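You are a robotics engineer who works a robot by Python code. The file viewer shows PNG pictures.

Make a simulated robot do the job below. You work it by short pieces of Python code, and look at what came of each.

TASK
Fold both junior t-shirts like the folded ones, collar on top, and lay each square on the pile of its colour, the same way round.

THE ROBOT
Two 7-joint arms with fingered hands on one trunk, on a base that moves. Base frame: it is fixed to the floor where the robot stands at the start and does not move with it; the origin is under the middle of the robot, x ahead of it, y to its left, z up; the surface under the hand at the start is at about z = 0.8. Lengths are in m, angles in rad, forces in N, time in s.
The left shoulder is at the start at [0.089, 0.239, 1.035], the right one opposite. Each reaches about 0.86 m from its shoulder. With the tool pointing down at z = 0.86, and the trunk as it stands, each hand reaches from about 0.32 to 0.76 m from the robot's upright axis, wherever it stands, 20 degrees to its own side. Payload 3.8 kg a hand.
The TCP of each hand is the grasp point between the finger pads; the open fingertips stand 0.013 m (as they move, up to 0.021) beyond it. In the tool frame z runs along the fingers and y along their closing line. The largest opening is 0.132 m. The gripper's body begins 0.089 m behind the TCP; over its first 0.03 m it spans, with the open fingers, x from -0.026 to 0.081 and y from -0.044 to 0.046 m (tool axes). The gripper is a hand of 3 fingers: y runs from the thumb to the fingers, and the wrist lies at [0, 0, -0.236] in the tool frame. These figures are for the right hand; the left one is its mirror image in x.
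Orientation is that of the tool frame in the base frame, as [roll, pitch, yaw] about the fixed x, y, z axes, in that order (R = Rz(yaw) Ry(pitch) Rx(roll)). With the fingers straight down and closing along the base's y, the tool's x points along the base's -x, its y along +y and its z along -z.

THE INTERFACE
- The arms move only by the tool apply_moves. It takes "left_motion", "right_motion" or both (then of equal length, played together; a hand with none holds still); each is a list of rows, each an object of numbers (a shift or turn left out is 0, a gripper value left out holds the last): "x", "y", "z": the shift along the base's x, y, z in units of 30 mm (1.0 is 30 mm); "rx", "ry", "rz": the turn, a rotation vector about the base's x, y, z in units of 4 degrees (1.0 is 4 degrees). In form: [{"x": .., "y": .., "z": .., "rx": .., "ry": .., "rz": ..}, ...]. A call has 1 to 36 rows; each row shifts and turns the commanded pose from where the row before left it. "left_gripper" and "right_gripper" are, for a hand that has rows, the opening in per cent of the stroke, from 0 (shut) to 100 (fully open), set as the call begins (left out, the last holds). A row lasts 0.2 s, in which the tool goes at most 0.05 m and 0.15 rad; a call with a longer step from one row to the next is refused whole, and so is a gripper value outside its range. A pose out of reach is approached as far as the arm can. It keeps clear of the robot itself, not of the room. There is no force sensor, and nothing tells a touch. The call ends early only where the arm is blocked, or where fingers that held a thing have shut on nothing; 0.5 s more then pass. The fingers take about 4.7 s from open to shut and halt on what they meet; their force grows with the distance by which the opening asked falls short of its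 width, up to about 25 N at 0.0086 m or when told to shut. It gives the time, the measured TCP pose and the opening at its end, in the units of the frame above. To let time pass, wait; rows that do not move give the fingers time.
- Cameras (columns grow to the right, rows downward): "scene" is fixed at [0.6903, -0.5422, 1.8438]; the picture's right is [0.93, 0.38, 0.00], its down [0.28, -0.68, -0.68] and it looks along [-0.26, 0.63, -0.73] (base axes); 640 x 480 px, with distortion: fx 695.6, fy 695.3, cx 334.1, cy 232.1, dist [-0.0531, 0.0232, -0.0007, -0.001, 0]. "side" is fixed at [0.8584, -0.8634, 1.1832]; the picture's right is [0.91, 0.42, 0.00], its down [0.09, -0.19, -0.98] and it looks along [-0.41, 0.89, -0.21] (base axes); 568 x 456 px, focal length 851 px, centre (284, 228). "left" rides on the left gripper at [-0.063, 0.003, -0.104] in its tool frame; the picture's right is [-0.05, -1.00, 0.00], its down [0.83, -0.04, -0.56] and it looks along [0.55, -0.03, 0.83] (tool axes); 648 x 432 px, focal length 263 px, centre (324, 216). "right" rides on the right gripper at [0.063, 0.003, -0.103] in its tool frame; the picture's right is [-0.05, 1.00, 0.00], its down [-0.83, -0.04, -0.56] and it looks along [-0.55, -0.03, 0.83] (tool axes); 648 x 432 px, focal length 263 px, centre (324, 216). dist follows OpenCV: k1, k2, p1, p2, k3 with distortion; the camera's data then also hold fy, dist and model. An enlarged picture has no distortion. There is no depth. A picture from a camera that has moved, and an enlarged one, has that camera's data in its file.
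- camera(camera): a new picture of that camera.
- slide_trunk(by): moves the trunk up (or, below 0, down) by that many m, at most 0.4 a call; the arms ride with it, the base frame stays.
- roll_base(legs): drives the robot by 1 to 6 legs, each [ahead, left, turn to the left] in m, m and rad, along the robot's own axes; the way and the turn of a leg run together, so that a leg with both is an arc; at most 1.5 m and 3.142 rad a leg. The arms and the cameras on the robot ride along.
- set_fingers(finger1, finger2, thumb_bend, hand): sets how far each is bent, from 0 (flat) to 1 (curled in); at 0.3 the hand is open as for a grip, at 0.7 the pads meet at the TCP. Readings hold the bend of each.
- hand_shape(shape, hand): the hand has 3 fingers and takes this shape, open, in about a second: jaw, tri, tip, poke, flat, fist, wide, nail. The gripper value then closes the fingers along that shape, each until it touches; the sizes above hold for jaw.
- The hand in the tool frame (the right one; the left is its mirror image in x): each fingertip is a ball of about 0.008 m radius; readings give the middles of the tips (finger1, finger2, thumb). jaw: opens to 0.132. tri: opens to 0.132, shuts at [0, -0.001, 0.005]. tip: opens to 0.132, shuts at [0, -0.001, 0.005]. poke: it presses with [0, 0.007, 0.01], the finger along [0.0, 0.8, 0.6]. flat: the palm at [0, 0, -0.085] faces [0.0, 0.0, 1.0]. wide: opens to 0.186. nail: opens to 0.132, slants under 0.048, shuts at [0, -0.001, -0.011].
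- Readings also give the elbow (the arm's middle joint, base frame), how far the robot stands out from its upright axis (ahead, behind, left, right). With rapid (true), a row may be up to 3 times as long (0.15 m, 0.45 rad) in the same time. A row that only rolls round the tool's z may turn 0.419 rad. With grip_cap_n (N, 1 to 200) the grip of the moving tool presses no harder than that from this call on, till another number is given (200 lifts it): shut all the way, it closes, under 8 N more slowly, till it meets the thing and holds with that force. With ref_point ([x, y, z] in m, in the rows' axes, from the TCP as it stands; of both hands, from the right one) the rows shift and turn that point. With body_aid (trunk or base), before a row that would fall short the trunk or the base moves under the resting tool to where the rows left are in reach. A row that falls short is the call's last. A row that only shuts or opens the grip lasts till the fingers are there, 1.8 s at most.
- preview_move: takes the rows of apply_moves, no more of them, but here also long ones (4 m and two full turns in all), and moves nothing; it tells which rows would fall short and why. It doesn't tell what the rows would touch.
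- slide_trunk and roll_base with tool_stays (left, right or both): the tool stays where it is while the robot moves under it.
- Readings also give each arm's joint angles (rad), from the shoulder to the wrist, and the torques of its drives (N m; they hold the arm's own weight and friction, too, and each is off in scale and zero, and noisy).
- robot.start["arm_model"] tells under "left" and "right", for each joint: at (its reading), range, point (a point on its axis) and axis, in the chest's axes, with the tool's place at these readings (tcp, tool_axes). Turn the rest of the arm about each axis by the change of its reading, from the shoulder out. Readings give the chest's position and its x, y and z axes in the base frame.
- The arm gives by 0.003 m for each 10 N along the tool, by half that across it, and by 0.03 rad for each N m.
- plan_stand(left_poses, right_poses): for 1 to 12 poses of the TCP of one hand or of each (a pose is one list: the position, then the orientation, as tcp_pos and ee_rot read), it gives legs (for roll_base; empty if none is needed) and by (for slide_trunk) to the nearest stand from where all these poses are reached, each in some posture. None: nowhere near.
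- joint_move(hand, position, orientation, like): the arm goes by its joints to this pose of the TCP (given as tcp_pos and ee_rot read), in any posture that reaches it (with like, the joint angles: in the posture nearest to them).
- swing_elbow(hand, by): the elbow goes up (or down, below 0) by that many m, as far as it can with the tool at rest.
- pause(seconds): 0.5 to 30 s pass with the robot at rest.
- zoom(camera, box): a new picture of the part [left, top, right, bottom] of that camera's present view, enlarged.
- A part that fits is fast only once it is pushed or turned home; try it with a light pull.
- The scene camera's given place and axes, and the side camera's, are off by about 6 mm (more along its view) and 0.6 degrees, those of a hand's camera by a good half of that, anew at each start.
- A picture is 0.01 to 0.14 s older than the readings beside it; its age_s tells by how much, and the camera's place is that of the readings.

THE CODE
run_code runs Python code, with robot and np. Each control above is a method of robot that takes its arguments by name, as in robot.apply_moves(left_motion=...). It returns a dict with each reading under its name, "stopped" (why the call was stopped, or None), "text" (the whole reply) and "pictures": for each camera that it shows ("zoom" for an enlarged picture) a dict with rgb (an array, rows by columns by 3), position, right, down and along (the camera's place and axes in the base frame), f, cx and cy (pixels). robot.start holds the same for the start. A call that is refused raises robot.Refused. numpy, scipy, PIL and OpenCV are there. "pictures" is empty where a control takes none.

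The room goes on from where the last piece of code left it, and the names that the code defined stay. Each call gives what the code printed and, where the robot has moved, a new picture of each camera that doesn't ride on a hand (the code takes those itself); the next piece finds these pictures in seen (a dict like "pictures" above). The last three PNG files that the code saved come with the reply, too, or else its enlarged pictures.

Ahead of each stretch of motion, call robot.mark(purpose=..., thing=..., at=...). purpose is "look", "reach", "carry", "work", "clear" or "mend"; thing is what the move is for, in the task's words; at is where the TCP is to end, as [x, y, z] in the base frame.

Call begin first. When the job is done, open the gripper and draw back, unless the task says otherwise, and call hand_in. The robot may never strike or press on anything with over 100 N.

Request:
begin()

```text
The code runs in /workdir/runs/start0.
time_s: 0.0
left_tcp_pos: [0.3521, 0.4881, 1.0393]
left_ee_rot: [3.134, 0.007, -3.141]
left_grip_width: 0.1319
left_shape: jaw
left_bend: [0.3, 0.3, 0.3]
left_fingertips: [[-0.012, 0.0743, 0.005], [0.0117, 0.074, 0.0051], [0.0, -0.0752, 0.005]]
left_joint angles: [1.272, 2.351, -0.592, 1.796, -0.93, 1.684, -1.443]
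left_joint torques: [2.69, 9.94, 4.85, -3.08, 0.07, -0.1, -0.18]
left_elbow: [0.056, 0.5011, 1.2229]
right_tcp_pos: [0.2999, 0.033, 1.0847]
right_ee_rot: [3.141, -0.002, -3.131]
right_grip_width: 0.1319
right_shape: jaw
right_bend: [0.3, 0.3, 0.3]
right_fingertips: [[0.0115, 0.074, 0.005], [-0.012, 0.0742, 0.0045], [0.0005, -0.0752, 0.0033]]
right_joint angles: [2.552, 0.667, -0.993, 1.824, -0.944, 1.84, -2.817]
right_joint torques: [12.33, 3.63, 4.97, -3.45, 0.03, -0.1, -0.01]
right_elbow: [0.3699, -0.2409, 1.2251]
trunk travel left (down, up): [-0.344, 0.138]
robot x, y, heading: [-0.0007, -0.0002, 0.0]
stands out: [0.44, 0.28, 0.57, 0.31]
chest position: [0.0478, -0.0, 1.0428]
chest axes: [[0.8697, 0.0, -0.4936], [0.0, 1.0, 0.0], [0.4936, 0.0, 0.8697]]
at 0 s; pictures: scene, side
```

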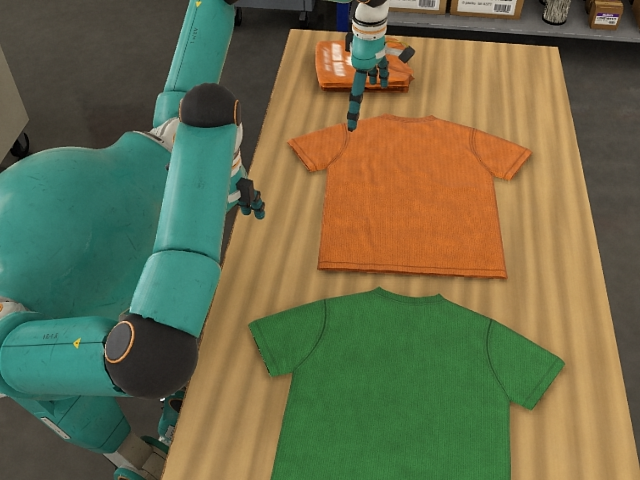

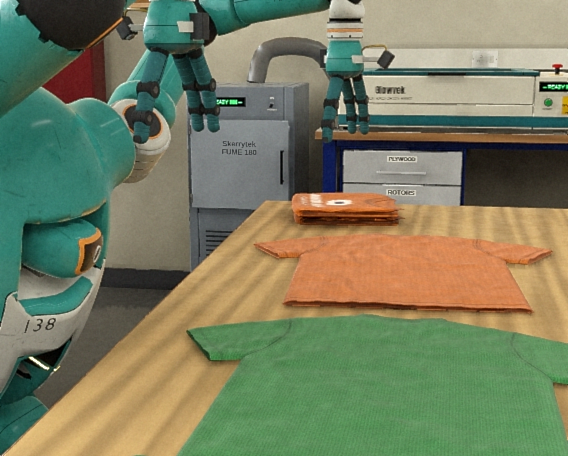

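```python
import numpy as np, cv2
from PIL import Image
print(robot.start.keys())
for k,v in robot.start['pictures'].items():
    print(k,{a:b for a,b in v.items() if a!='rgb'})
pl=robot.camera(camera='left')['pictures']; pr=robot.camera(camera='right')['pictures']
print(pl.keys())
for p in (pl,pr):
  for k,v in p.items():
    print(k,{a:b for a,b in v.items() if a!='rgb'})
    Image.fromarray(v['rgb']).resize((1296,864),Image.LANCZOS).save(f'{k}.png')
z=robot.zoom(camera='scene',box=[290,10,450,130])['pictures']['zoom']
Image.fromarray(z['rgb']).save('z.png')
print({a:b for a,b in z.items() if a!='rgb'}, z['rgb'].shape)
print(robot.start['arm_model'])
```

```text
dict_keys(['stopped', 'text', 'time_s', 'left_tcp_pos', 'left_ee_rot', 'left_grip_width', 'left_shape', 'left_bend', 'left_fingertips', 'left_joint angles', 'left_joint torques', 'left_elbow', 'right_tcp_pos', 'right_ee_rot', 'right_grip_width', 'right_shape', 'right_bend', 'right_fingertips', 'right_joint angles', 'right_joint torques', 'right_elbow', 'trunk travel left (down, up)', 'robot x, y, heading', 'stands out', 'chest position', 'chest axes', 'pictures', 'arm_model'])
scene {'position': array([ 0.6903, -0.5422,  1.8438]), 'right': array([0.9263, 0.3768, 0.    ]), 'down': array([ 0.2753, -0.6768, -0.6827]), 'along': array([-0.2572,  0.6324, -0.7307]), 'f': 695.6, 'cx': 334.1, 'cy': 232.1, 'fy': 695.3, 'dist': array([-0.0531,  0.0232, -0.0007, -0.001 ,  0.    ]), 'model': 'radial', 'age_s': 0.086}
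right {'position': array([0.2377, 0.0363, 1.1876]), 'right': array([0.0426, 0.9991, 0.0013]), 'down': array([ 0.8315, -0.0363,  0.5543]), 'along': array([ 0.5539, -0.0226, -0.8323]), 'f': 263.3, 'cx': 324.0, 'cy': 216.0, 'age_s': 0.08}
left {'position': array([0.4146, 0.4908, 1.1438]), 'right': array([ 0.0515, -0.9986, -0.0071]), 'down': array([-0.8349, -0.047 ,  0.5483]), 'along': array([-0.5479, -0.0223, -0.8363]), 'f': 263.3, 'cx': 324.0, 'cy': 216.0, 'age_s': 0.086}
side {'position': array([ 0.8584, -0.8634,  1.1832]), 'right': array([0.9094, 0.416 , 0.    ]), 'down': array([ 0.0856, -0.1871, -0.9786]), 'along': array([-0.4071,  0.8899, -0.2058]), 'f': 850.9, 'cx': 284.0, 'cy': 228.0, 'age_s': 0.084}
dict_keys(['left'])
left {'position': array([0.4146, 0.4908, 1.1438]), 'right': array([ 0.0515, -0.9986, -0.0071]), 'down': array([-0.8349, -0.047 ,  0.5483]), 'along': array([-0.5479, -0.0223, -0.8363]), 'f': 263.3, 'cx': 324.0, 'cy': 216.0, 'age_s': 0.086}
right {'position': array([0.2377, 0.0363, 1.1876]), 'right': array([0.0426, 0.9991, 0.0013]), 'down': array([ 0.8315, -0.0363,  0.5543]), 'along': array([ 0.5539, -0.0226, -0.8323]), 'f': 263.3, 'cx': 324.0, 'cy': 216.0, 'age_s': 0.08}
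{'position': array([ 0.6903, -0.5422,  1.8438]), 'right': array([0.9263, 0.3768, 0.    ]), 'down': array([ 0.2753, -0.6768, -0.6827]), 'along': array([-0.2572,  0.6324, -0.7307]), 'f': 2750.8, 'cx': 176.5, 'cy': 884.2, 'age_s': 0.086} (480, 640, 3)
{'left': {'at': [1.272, 2.35009, -0.59236, 1.79577, -0.92956, 1.68337, -1.44321], 'range': [[-1.15192, 2.96706], [-0.40143, 2.56563], [-2.56563, 2.56563], [0.03491, 2.51327], [-2.86234, 2.86234], [-2.00713, 2.00713], [-3.00197, 3.00197]], 'point': [[0.02, 0.1739, 0.0], [0.0395, 0.2387, 0.0138], [-0.0031, 0.3168, 0.0517], [-0.0814, 0.5006, 0.1606], [-0.0134, 0.5122, 0.2326], [0.1481, 0.4865, 0.3519], [0.1756, 0.4869, 0.3042]], 'axis': [[0.0, -0.9553, -0.2955], [0.2944, -0.2824, 0.913], [0.4408, -0.8075, -0.3919], [0.5391, 0.5873, -0.6037], [-0.7979, 0.1268, -0.5892], [0.1065, 0.9919, 0.0692], [-0.4998, -0.0067, 0.8661]], 'slides': [False, False, False, False, False, False, False], 'tcp': [0.2662, 0.4881, 0.1472], 'tool_axes': [[-0.8661, -0.0004, -0.4998], [-0.0037, 1.0, 0.0056], [0.4998, 0.0067, -0.8661]]}, 'right': {'at': [2.55132, 0.66584, -0.99362, 1.82335, -0.94387, 1.8401, -2.81661], 'range': [[-1.15192, 2.96706], [-0.40143, 2.56563], [-2.56563, 2.56563], [0.03491, 2.51327], [-2.86234, 2.86234], [-2.00713, 2.00713], [-3.00197, 3.00197]], 'point': [[0.02, -0.1739, 0.0], [0.0314, -0.2319, 0.0357], [0.0816, -0.2428, 0.1176], [0.1905, -0.2412, 0.3175], [0.1645, -0.151, 0.3512], [0.0821, 0.0332, 0.3665], [0.1091, 0.0332, 0.3186]], 'axis': [[0.0, -0.9553, 0.2955], [0.8308, -0.1645, -0.5318], [0.5198, -0.1126, 0.8469], [-0.8049, -0.3968, 0.4413], [-0.4072, 0.9102, 0.0759], [-0.8218, -0.3289, -0.4652], [0.4925, 0.0006, -0.8703]], 'slides': [False, False, False, False, False, False, False], 'tcp': [0.1984, 0.0333, 0.1608], 'tool_axes':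 [[-0.8703, -0.0101, -0.4924], [-0.0091, 1.0, -0.0045], [0.4925, 0.0006, -0.8703]]}}
at 0 s; pictures: left.png, right.png, z.png
```

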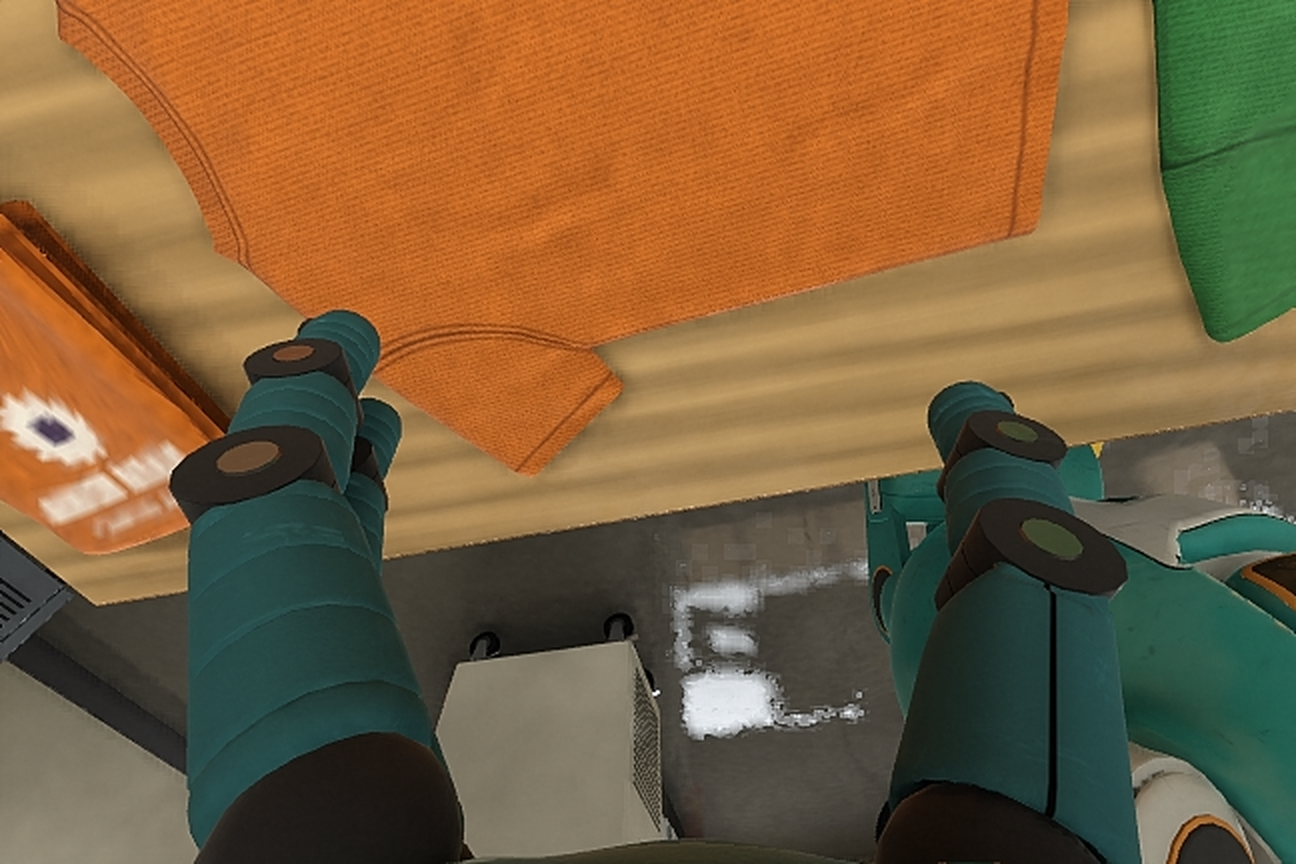

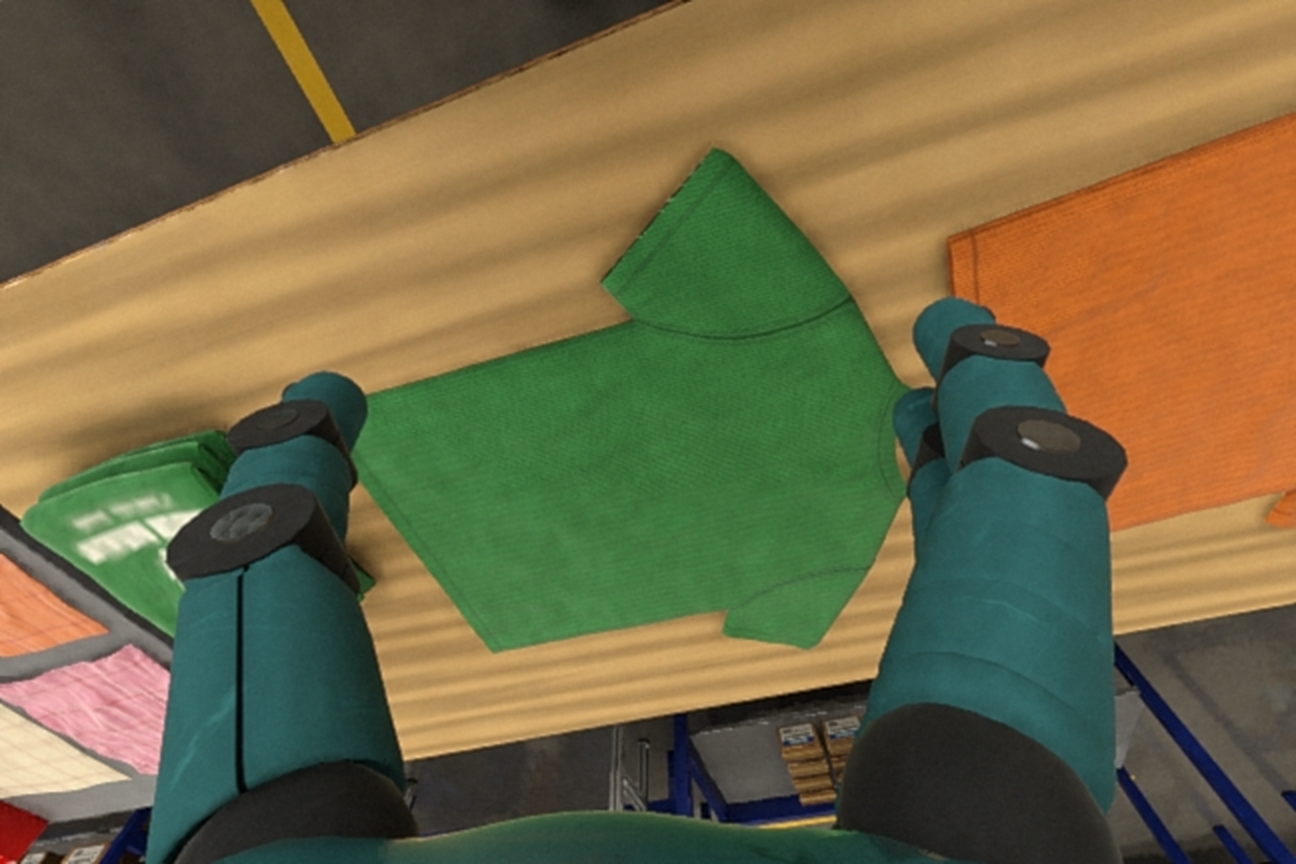

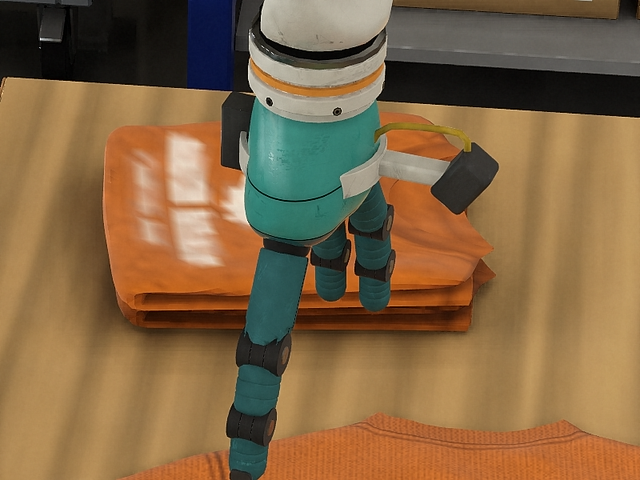

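```python
from scipy.spatial.transform import Rotation as Rot
def proj(c,P):
    P=np.asarray(P,float); d=P-c['position']
    x=d@c['right']; y=d@c['down']; z=d@c['along']
    z=np.where(z<1e-3,np.nan,z)
    x=x/z;y=y/z
    if 'dist' in c and c['dist'] is not None:
        k1,k2,p1,p2,k3=c['dist']; r2=x*x+y*y
        s=1+k1*r2+k2*r2*r2+k3*r2**3
        x,y=x*s+2*p1*x*y+p2*(r2+2*x*x), y*s+p1*(r2+2*y*y)+2*p2*x*y
    return np.stack([c['cx']+c['f']*x,c['cy']+c.get('fy',c['f'])*y],-1)
def ray(c,u,v):
    if 'dist' in c and c['dist'] is not None:
        K=np.array([[c['f'],0,c['cx']],[0,c.get('fy',c['f']),c['cy']],[0,0,1]])
        x,y=cv2.undistortPoints(np.array([[[u,v]]],float),K,np.array(c['dist'],float))[0,0]
    else: x=(u-c['cx'])/c['f'];y=(v-c['cy'])/c['f']
    d=c['right']*x+c['down']*y+c['along']; return d/np.linalg.norm(d)
def bp(c,u,v,z=0.8):
    d=ray(c,u,v); return c['position']+d*(z-c['position'][2])/d[2]
def tri(obs):
    A=np.zeros((3,3));b=np.zeros(3)
    for c,u,v in obs:
        d=ray(c,u,v);M=np.eye(3)-np.outer(d,d);A+=M;b+=M@c['position']
    p=np.linalg.solve(A,b)
    return p,[np.round(proj(c,p)-[u,v],1) for c,u,v in obs]
def top(c,xr,yr,z=0.8,s=800,grid=0.1):
    # picture: up=+x, left=+y
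    H=int((xr[1]-xr[0])*s);W=int((yr[1]-yr[0])*s)
    X=xr[1]-(np.arange(H)+.5)/s;Y=yr[1]-(np.arange(W)+.5)/s
    P=np.stack([X[:,None]+0*Y[None],Y[None]+0*X[:,None],np.full((H,W),z)],-1)
    uv=np.nan_to_num(proj(c,P),nan=-10).astype(np.float32)
    im=cv2.remap(np.ascontiguousarray(c['rgb']),uv[...,0]-.5,uv[...,1]-.5,cv2.INTER_CUBIC)
    if grid:
        o=im.copy()
        for x in np.arange(np.ceil(xr[0]/grid)*grid,xr[1],grid):
            r=int((xr[1]-x)*s);cv2.line(o,(0,r),(W,r),(255,255,255),1);cv2.putText(im,f'{x:.2f}',(2,r-2),0,.4,(255,255,0),1);cv2.putText(o,f'{x:.2f}',(2,r-2),0,.4,(255,255,0),1)
        for y in np.arange(np.ceil(yr[0]/grid)*grid,yr[1],grid):
            r=int((yr[1]-y)*s);cv2.line(o,(r,0),(r,H),(255,255,255),1);cv2.putText(im,f'{y:.2f}',(r+2,12),0,.4,(255,255,0),1);cv2.putText(o,f'{y:.2f}',(r+2,12),0,.4,(255,255,0),1)
        im=cv2.addWeighted(im,.7,o,.3,0)
    return im
def save(im,n): Image.fromarray(im).save(n)
S0=robot.start['pictures']
L0=pl['left'];R0=pr['right']
save(top(S0['scene'],(-0.1,1.1),(-1.0,1.2),s=650),'a.png')
save(top(L0,(-0.1,1.1),(-1.0,1.2),s=650),'b.png')
save(top(R0,(-0.1,1.2),(-1.0,1.2),s=650),'c.png')
```

```text
at 0 s; pictures: a.png, b.png, c.png
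```

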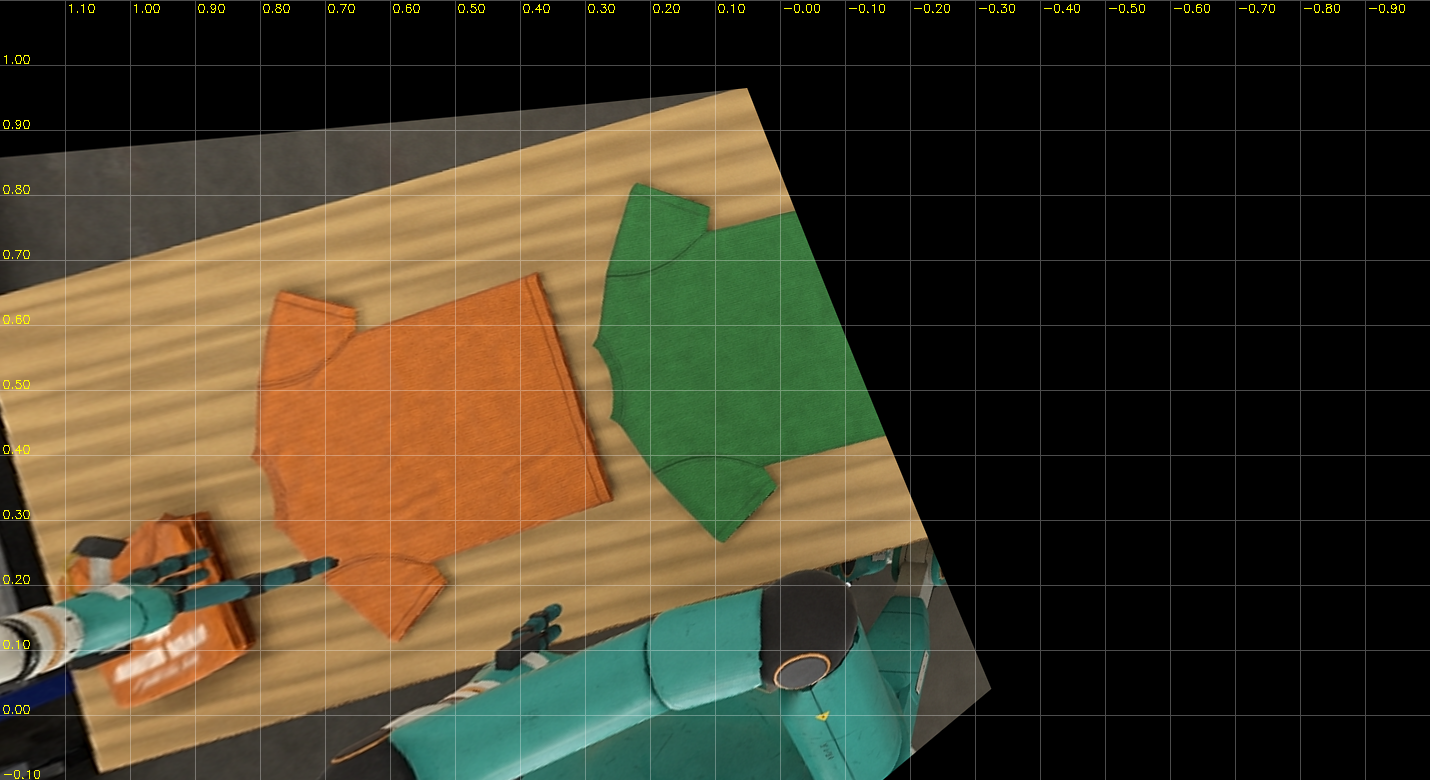

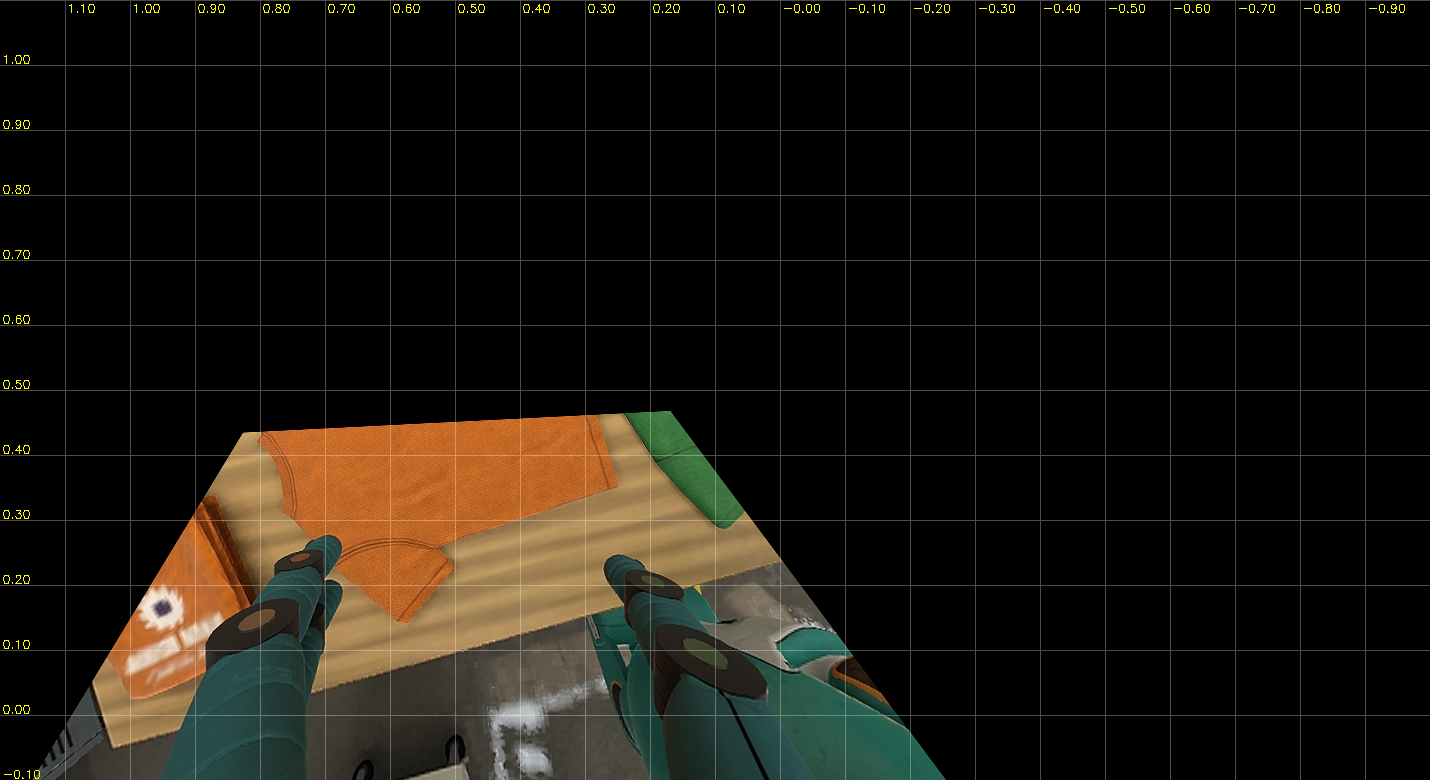

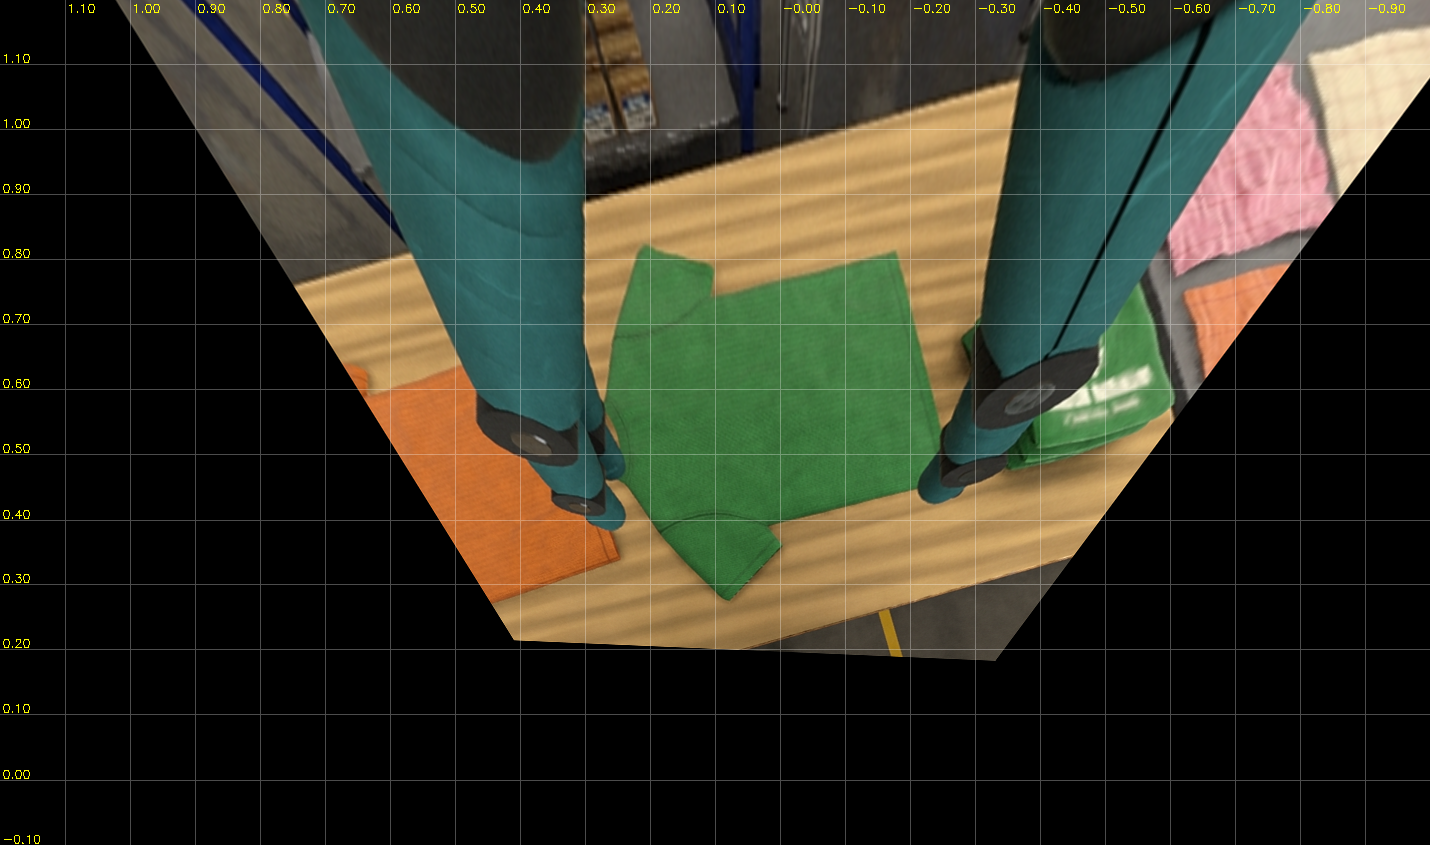

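```python
def zoom(cam,box,n=None):
    z=robot.zoom(camera=cam,box=box)['pictures']['zoom']
    if n: 
        im=Image.fromarray(z['rgb']); im.resize((im.width*2,im.height*2),Image.LANCZOS).save(n)
    return z
Zs=zoom('side',[280,160,420,260],'a.png')
Zl=zoom('left',[0,80,180,300],'b.png')
Zr=zoom('right',[0,195,200,330],'c.png')
```

```text
at 0 s; pictures: a.png, b.png, c.png
```

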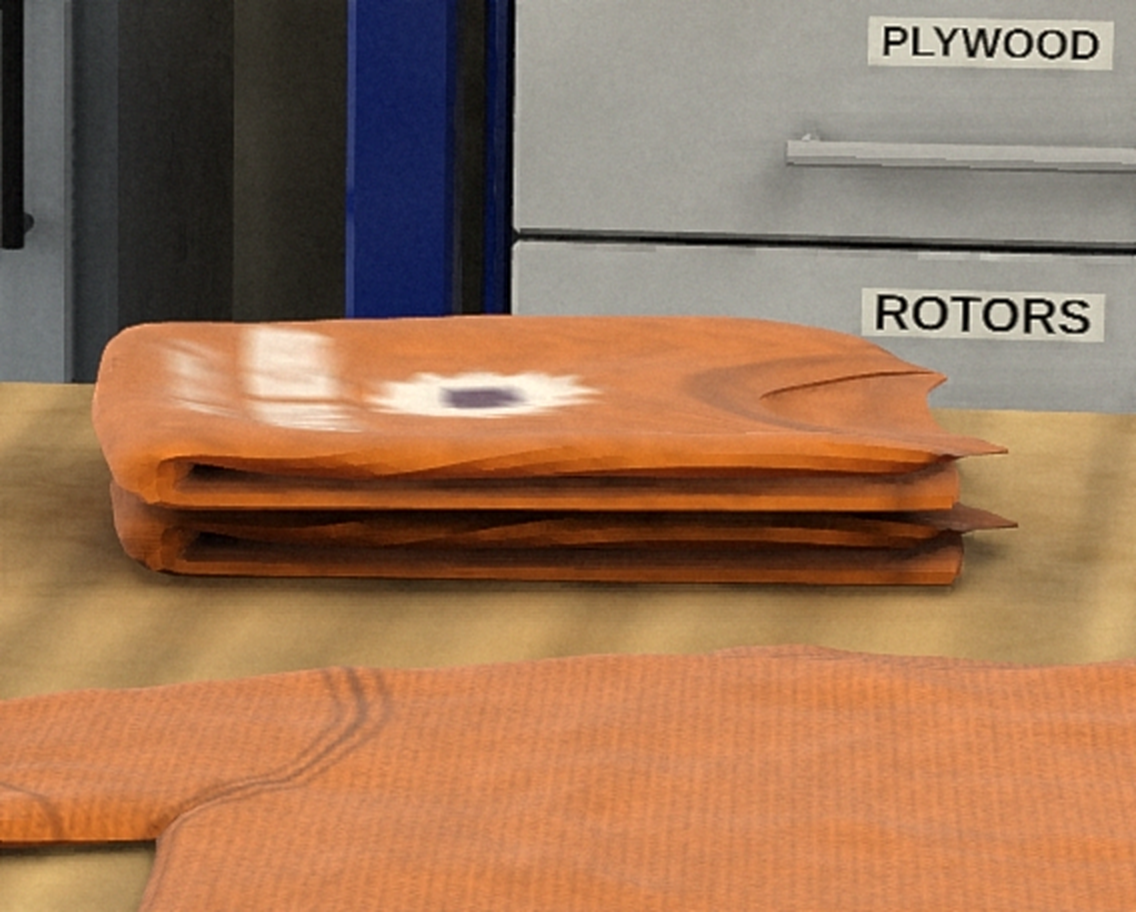

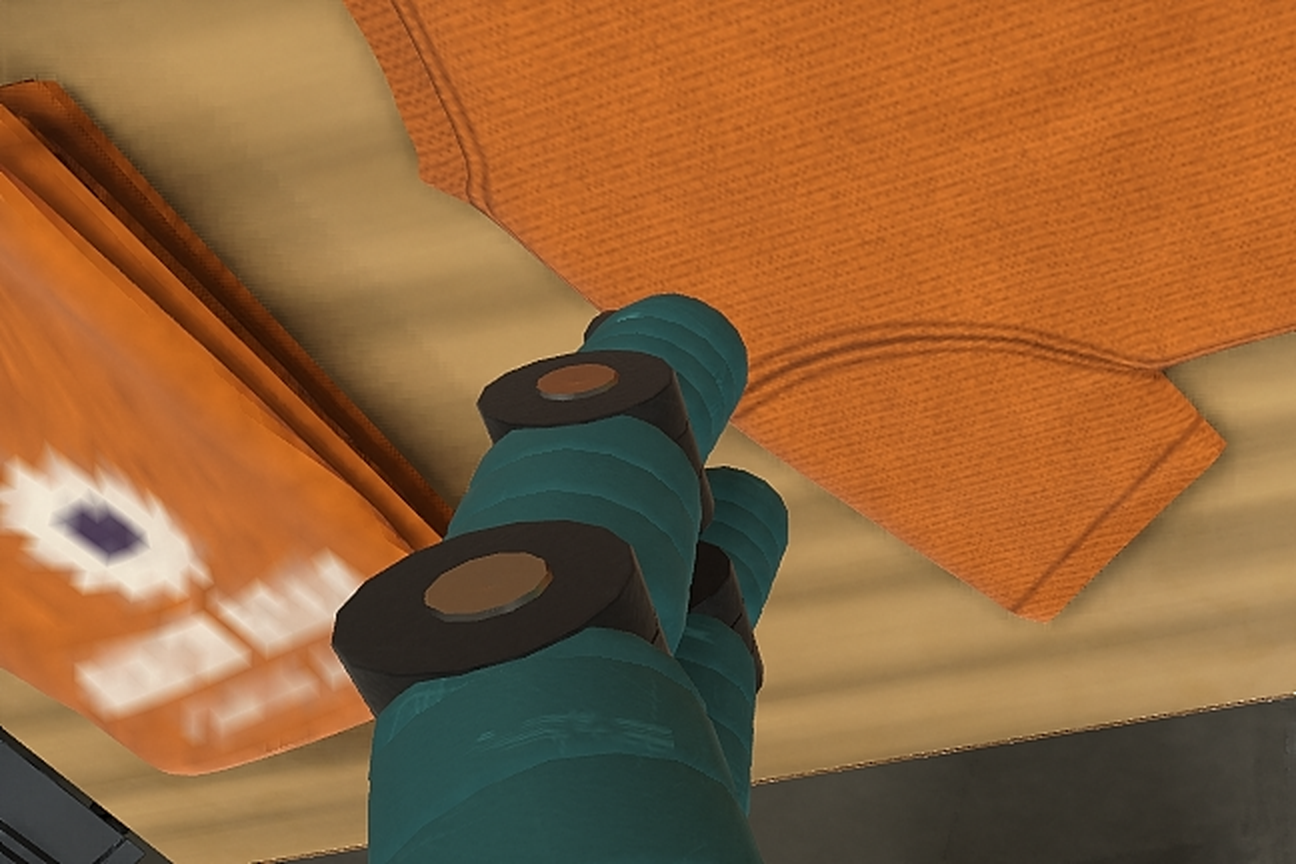

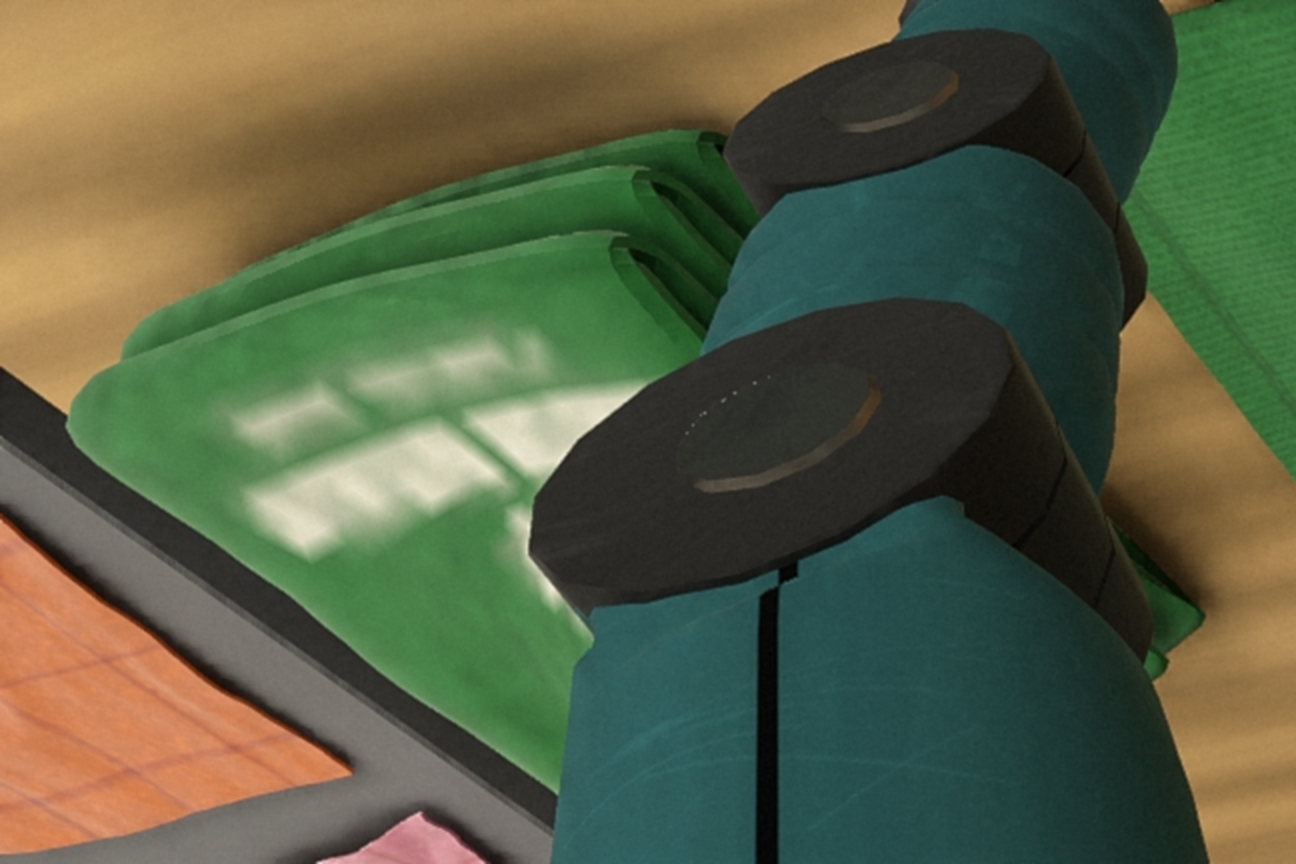

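```python
Z1=zoom('scene',[275,90,555,300],'a.png')
Z2=zoom('side',[170,220,430,400],'b.png')
Z3=zoom('scene',[235,225,575,480],'c.png')
```

```text
at 0 s; pictures: a.png, b.png, c.png
```

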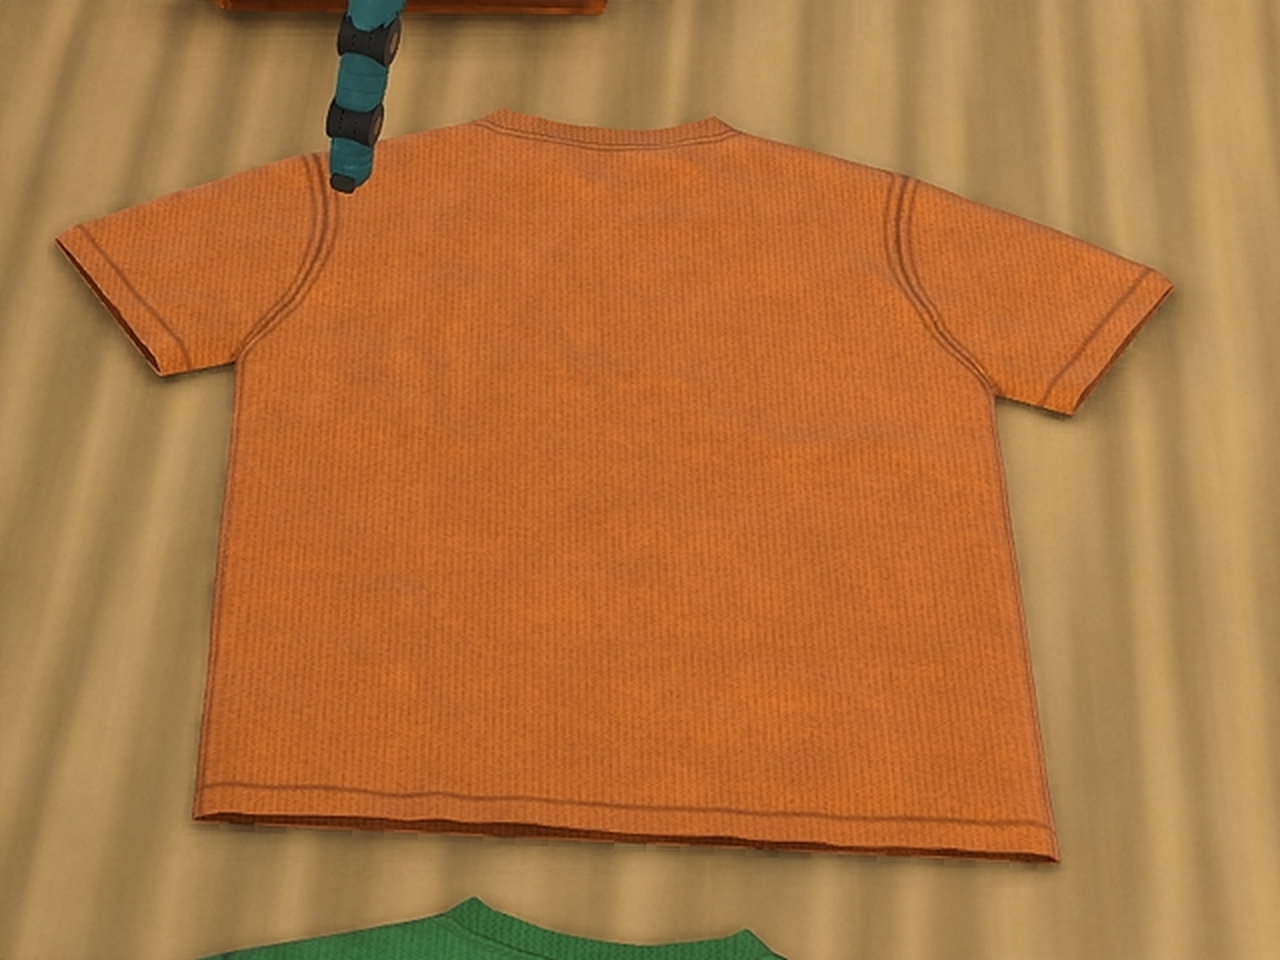

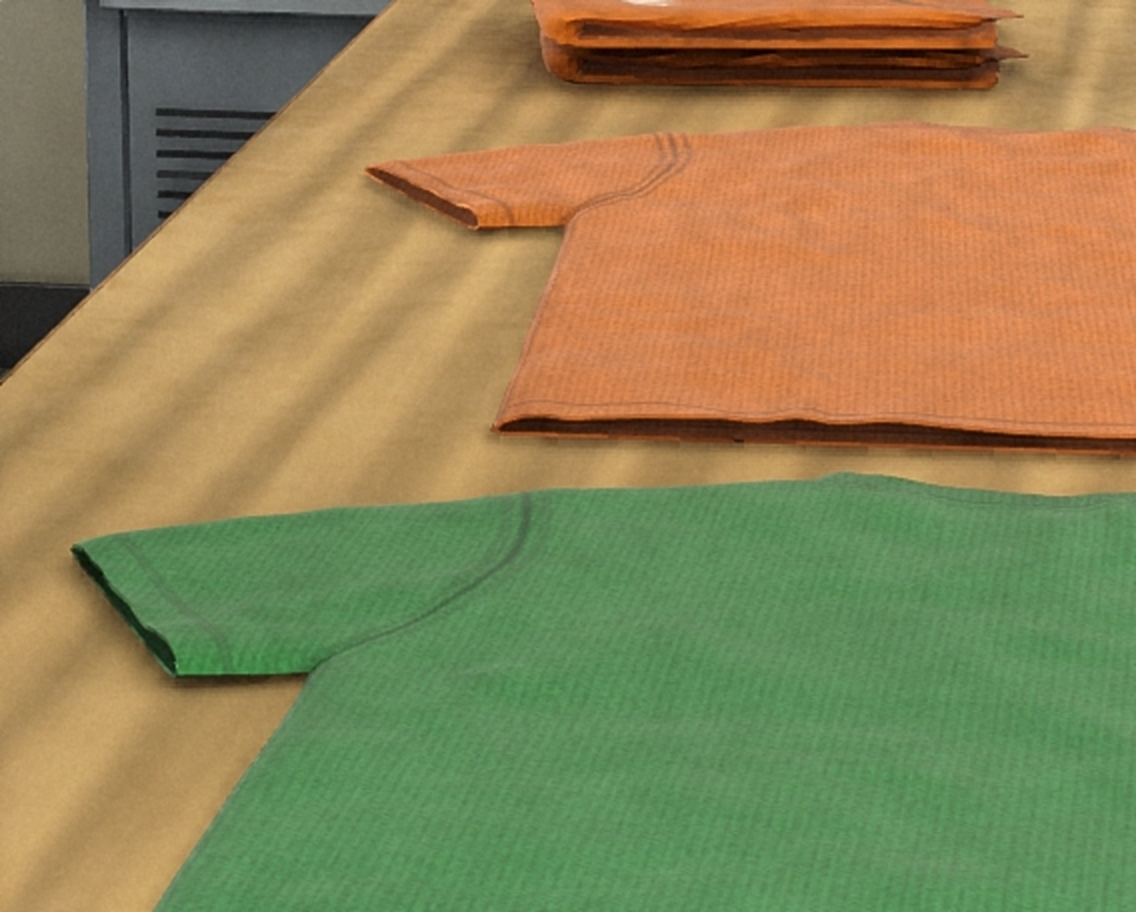

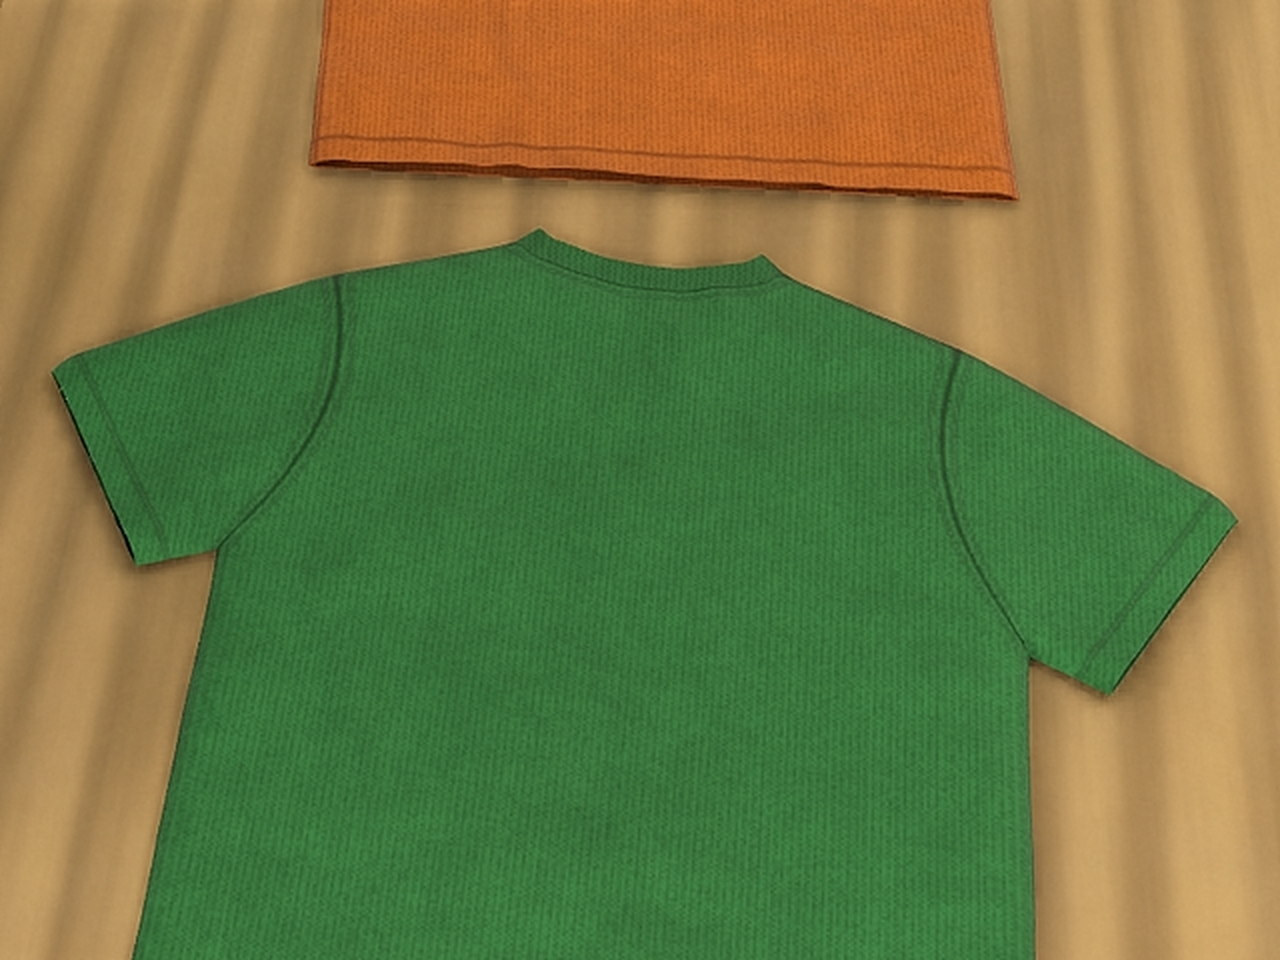

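```python
from scipy.optimize import least_squares
Zp=z
cams={'Z1':(Z1,'scene',2),'Z3':(Z3,'scene',2),'Zp':(Zp,'scene',1),'Z2':(Z2,'side',2),'Zs':(Zs,'side',2),'L0':(L0,'left',2),'Zl':(Zl,'left',2),'R0':(R0,'right',2)}
pts={
'o_hem_n':{'Z1':(194,818),'Z2':(491,431),'L0':(1036,232),'R0':(948,238)},
'o_hem_f':{'Z1':(1060,860),'Z3':(1019,199)},
'o_st_n':{'Z1':(55,239),'Z2':(366,170),'Zl':(1050,624)},
'o_sb_n':{'Z1':(161,375),'Z2':(478,228),'Zl':(1227,445)},
'o_ap_n':{'Z1':(237,361),'Z2':(565,225),'Zl':(1165,371)},
'o_ap_f':{'Z1':(995,395)},'o_st_f':{'Z1':(1174,285)},'o_sb_f':{'Z1':(1075,416)},
'o_sh_n':{'Z1':(318,153)},'o_sh_f':{'Z1':(908,176)},
'o_c_n':{'Z1':(499,109),'Zl':(420,180)},'o_c_f':{'Z1':(716,116),'L0':(58,38)},
'g_st_n':{'Z3':(52,373),'Z2':(72,547),'R0':(716,147)},
'g_sb_n':{'Z3':(138,565),'Z2':(177,676),'R0':(602,283)},
'g_ap_n':{'Z3':(217,549),'Z2':(311,673),'R0':(634,320)},
'g_ap_f':{'Z3':(1029,658),'R0':(725,611)},
'g_sb_f':{'Z3':(1113,694),'R0':(723,634)},
'g_st_f':{'Z3':(1238,521),'R0':(812,649)},
'g_sh_n':{'Z3':(337,275),'Z2':(527,492),'R0':(852,296),'L0':(1161,170)},
'g_sh_f':{'Z3':(959,349),'R0':(869,568)},
'g_c_n':{'Z3':(540,228),'Z2':(846,472)},'g_c_f':{'Z3':(763,254)},
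'g_hem_f':{'R0':(495,653)},
'P_tip1':{'Zs':(1006,450),'Zp':(494,249)},'P_tip0':{'Zs':(1017,524),'Zp':(496,274)},
'P_c0':{'Zs':(955,584),'Zp':(470,331)},
}
names=list(pts); grp=['scene','side','left','right']
def adj(c,d):
    R=Rot.from_rotvec(d[3:]).as_matrix(); o=dict(c)
    o['position']=c['position']+d[:3]
    for k in('right','down','along'):o[k]=R@c[k]
    return o
def res(x):
    D={g:x[6*i:6*i+6] for i,g in enumerate(grp)}; zt=x[24]; P=x[25:].reshape(-1,3); r=[]
    for g in grp:
        sp,sr=((.006,.0105) if g in('scene','side') else (.004,.007))
        r+=list(D[g][:3]/sp)+list(D[g][3:]/sr)
    for n,p in zip(names,P):
        for cn,uv in pts[n].items():
            c,g,s=cams[cn]; r+=list((proj(adj(c,D[g]),p)-np.array(uv)/s)/1.2)
        if n[0]!='P': r.append((p[2]-zt)/.0015)
    return np.array(r)
x0=np.r_[np.zeros(24),.8,np.concatenate([bp(cams[list(pts[n])[0]][0],*(np.array(list(pts[n].values())[0])/cams[list(pts[n])[0]][2])) for n in names])]
sol=least_squares(res,x0); x=sol.x
print('cost',sol.cost,'zt',x[24],'sd',np.sqrt(np.linalg.inv(sol.jac.T@sol.jac)[24,24]))
DD={g:x[6*i:6*i+6] for i,g in enumerate(grp)}
for g in grp: print(g,np.round(DD[g],4))
PT={n:p for n,p in zip(names,x[25:].reshape(-1,3))}
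for n in names: print(n,np.round(PT[n],4))
```

```text
cost 12.023858337197968 zt 0.8006487579865401 sd 0.003463869727919951
scene [-0.0009 -0.0019 -0.0009 -0.0034 -0.0093 -0.0056]
side [ 0.      0.0003 -0.0032 -0.0033 -0.004   0.0021]
left [-0.0027  0.0011  0.0002 -0.0068  0.0052  0.0008]
right [ 0.0031 -0.0004  0.0016  0.0025 -0.0039 -0.002 ]
o_hem_n [0.3462 0.2469 0.8006]
o_hem_f [0.6952 0.365  0.8006]
o_st_n [0.1342 0.5721 0.8014]
o_sb_n [0.2235 0.4995 0.8009]
o_ap_n [0.253  0.5228 0.8006]
o_ap_f [0.6038 0.6407 0.8006]
o_st_f [0.669  0.7555 0.8006]
o_sb_f [0.643  0.6407 0.8006]
o_sh_n [0.2314 0.6901 0.8006]
o_sh_f [0.5234 0.7895 0.8006]
o_c_n [0.3074 0.7641 0.8002]
o_c_f [0.4156 0.8013 0.8003]
g_st_n [0.2803 0.0794 0.8008]
g_sb_n [ 0.3648 -0.003   0.801 ]
g_ap_n [0.3954 0.019  0.7996]
g_ap_f [0.7559 0.1044 0.8005]
g_sb_f [0.7945 0.1011 0.8008]
g_st_f [0.8318 0.2122 0.8006]
g_sh_n [0.3858 0.1879 0.8005]
g_sh_f [0.6883 0.2583 0.8011]
g_c_n [0.4722 0.2534 0.8007]
g_c_f [0.5822 0.2801 0.8006]
g_hem_f [ 0.821  -0.1776  0.8006]
P_tip1 [0.3309 0.9173 0.8273]
P_tip0 [0.3332 0.9215 0.8063]
P_c0 [0.3342 0.8635 0.8008]
at 0 s; pictures: none, as the robot has not moved
```

```python
def A(c,g): return adj(c,DD[g])
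sc=A(S0['scene'],'scene'); sd=A(S0['side'],'side'); l0=A(L0,'left'); r0=A(R0,'right')
ZT=0.798
e=[bp(sc,291,29,ZT),bp(sc,161,479,ZT),bp(l0,95/2,605/2,ZT),bp(l0,1290/2,410/2,ZT),bp(r0,685/2,2/2,ZT),bp(r0,1,287/2,ZT)]
e=np.array(e);print(np.round(e,3))
k=np.polyfit(e[:,1],e[:,0],1);print(k,np.degrees(np.arctan(-k[0])))
TH=np.arctan(-k[0]); U=np.array([np.cos(TH),np.sin(TH),0]);V=np.array([-np.sin(TH),np.cos(TH),0]);Zu=np.array([0,0,1.])
def uv(p): return np.round([p@U,p@V,p[2]],4)
print([uv(p) for p in e])
for n in names: print(n,uv(PT[n]))
zp=A(Zp,'scene');zs=A(Zs,'side');zl=A(Zl,'left');zr=A(Zr,'right')
print('pile')
for q,h in [((135,329),.8),((470,331),.8),((120,300),.825),((110,127),.838),((105,180),.835),((420,118),.838),((472,305),.822)]: print(q,uv(bp(zp,*q,h)))
print(tri([(zs,483/2,398/2),(zl,100/2,528/2)]))
def pose(p,R): return list(map(float,p))+list(map(float,Rot.from_matrix(R).as_euler('xyz')))
R00=np.diag([-1.,1,-1])
def Rz(a): return Rot.from_rotvec([0,0,a]).as_matrix()
for xx in (0.7,0.74,0.78,0.82,0.86):
    r=robot.plan_stand(left_poses=[pose([xx,0.2,0.815],Rz(np.pi/2)@R00)]); print(xx,r['text'] if isinstance(r,dict) else r)
```

```text
[[-0.062  1.028  0.798]
 [ 0.284 -0.231  0.798]
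 [-0.056  1.027  0.798]
 [ 0.229 -0.01   0.798]
 [ 0.205  0.06   0.798]
 [ 0.349 -0.453  0.798]]
[-0.27478387  0.2232964 ] 15.364738108990366
[array([0.2128, 1.0078, 0.798 ]), array([ 0.2128, -0.2976,  0.798 ]), array([0.2179, 1.0047, 0.798 ]), array([ 0.2179, -0.0705,  0.798 ]), array([0.2139, 0.0039, 0.798 ]), array([ 0.2166, -0.5297,  0.798 ])]
o_hem_n [0.3993 0.1464 0.8006]
o_hem_f [0.7671 0.1677 0.8006]
o_st_n [0.281  0.5161 0.8014]
o_sb_n [0.3479 0.4224 0.8009]
o_ap_n [0.3825 0.4371 0.8006]
o_ap_f [0.7519 0.4578 0.8006]
o_st_f [0.8453 0.5513 0.8006]
o_sb_f [0.7898 0.4474 0.8006]
o_sh_n [0.4059 0.6041 0.8006]
o_sh_f [0.7139 0.6226 0.8006]
o_c_n [0.4989 0.6554 0.8002]
o_c_f [0.613  0.6625 0.8003]
g_st_n [0.2913 0.0023 0.8008]
g_sb_n [ 0.351  -0.0995  0.801 ]
g_ap_n [ 0.3864 -0.0864  0.7996]
g_ap_f [ 0.7566 -0.0996  0.8005]
g_sb_f [ 0.7929 -0.113   0.8008]
g_st_f [ 0.8583 -0.0158  0.8006]
g_sh_n [0.4217 0.079  0.8005]
g_sh_f [0.7322 0.0667 0.8011]
g_c_n [0.5224 0.1193 0.8007]
g_c_f [0.6356 0.1158 0.8006]
g_hem_f [ 0.7446 -0.3888  0.8006]
P_tip1 [0.5621 0.7969 0.8273]
P_tip0 [0.5655 0.8002 0.8063]
P_c0 [0.551  0.7441 0.8008]
pile
(135, 329) [0.3404 0.7213 0.8   ]
(470, 331) [0.5514 0.7452 0.8   ]
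(120, 300) [0.3317 0.716  0.825 ]
(110, 127) [0.3029 0.8902 0.838 ]
(105, 180) [0.3072 0.8321 0.835 ]
(420, 118) [0.5074 0.9268 0.838 ]
(472, 305) [0.5509 0.742  0.822 ]
(array([0.1848652 , 0.90401889, 0.83201474]), [array([1. , 0.5]), array([0.6, 0.7])])
0.7 legs: [[0.075, 0.0, 0.0], [0.0, 0.0, -0.262]]
by: 0.0
0.74 legs: [[0.075, 0.0, 0.0], [0.0, 0.0, -0.524]]
by: 0.0
0.78 legs: [[0.075, 0.0, 0.0], [0.0, 0.0, -0.524]]
by: 0.0
0.82 legs: [[0.15, -0.075, 0.0], [0.0, 0.0, -0.524]]
by: 0.1
0.86 legs: [[0.15, -0.075, 0.0], [0.0, 0.0, -0.524]]
by: 0.1
at 0 s; pictures: scene, side
```

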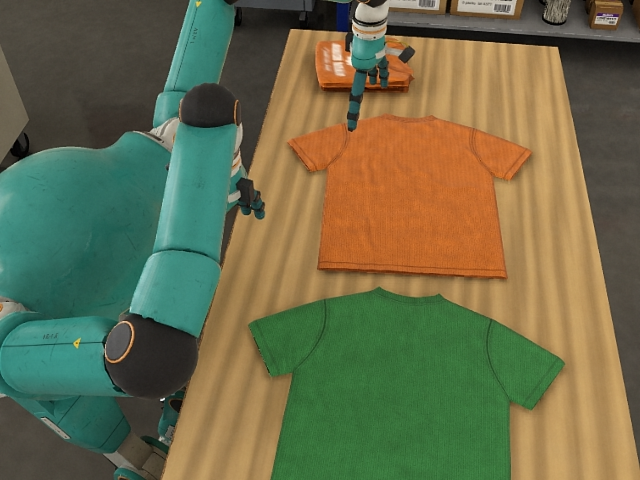

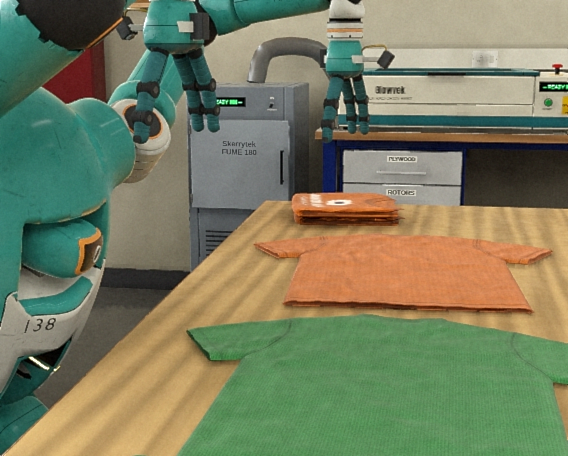

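```python
zoom('side',[0,120,280,456],'a.png');zoom('scene',[0,240,320,480],'b.png');zoom('left',[400,190,648,400],'c.png')
```

```text
at 0 s; pictures: a.png, b.png, c.png
```

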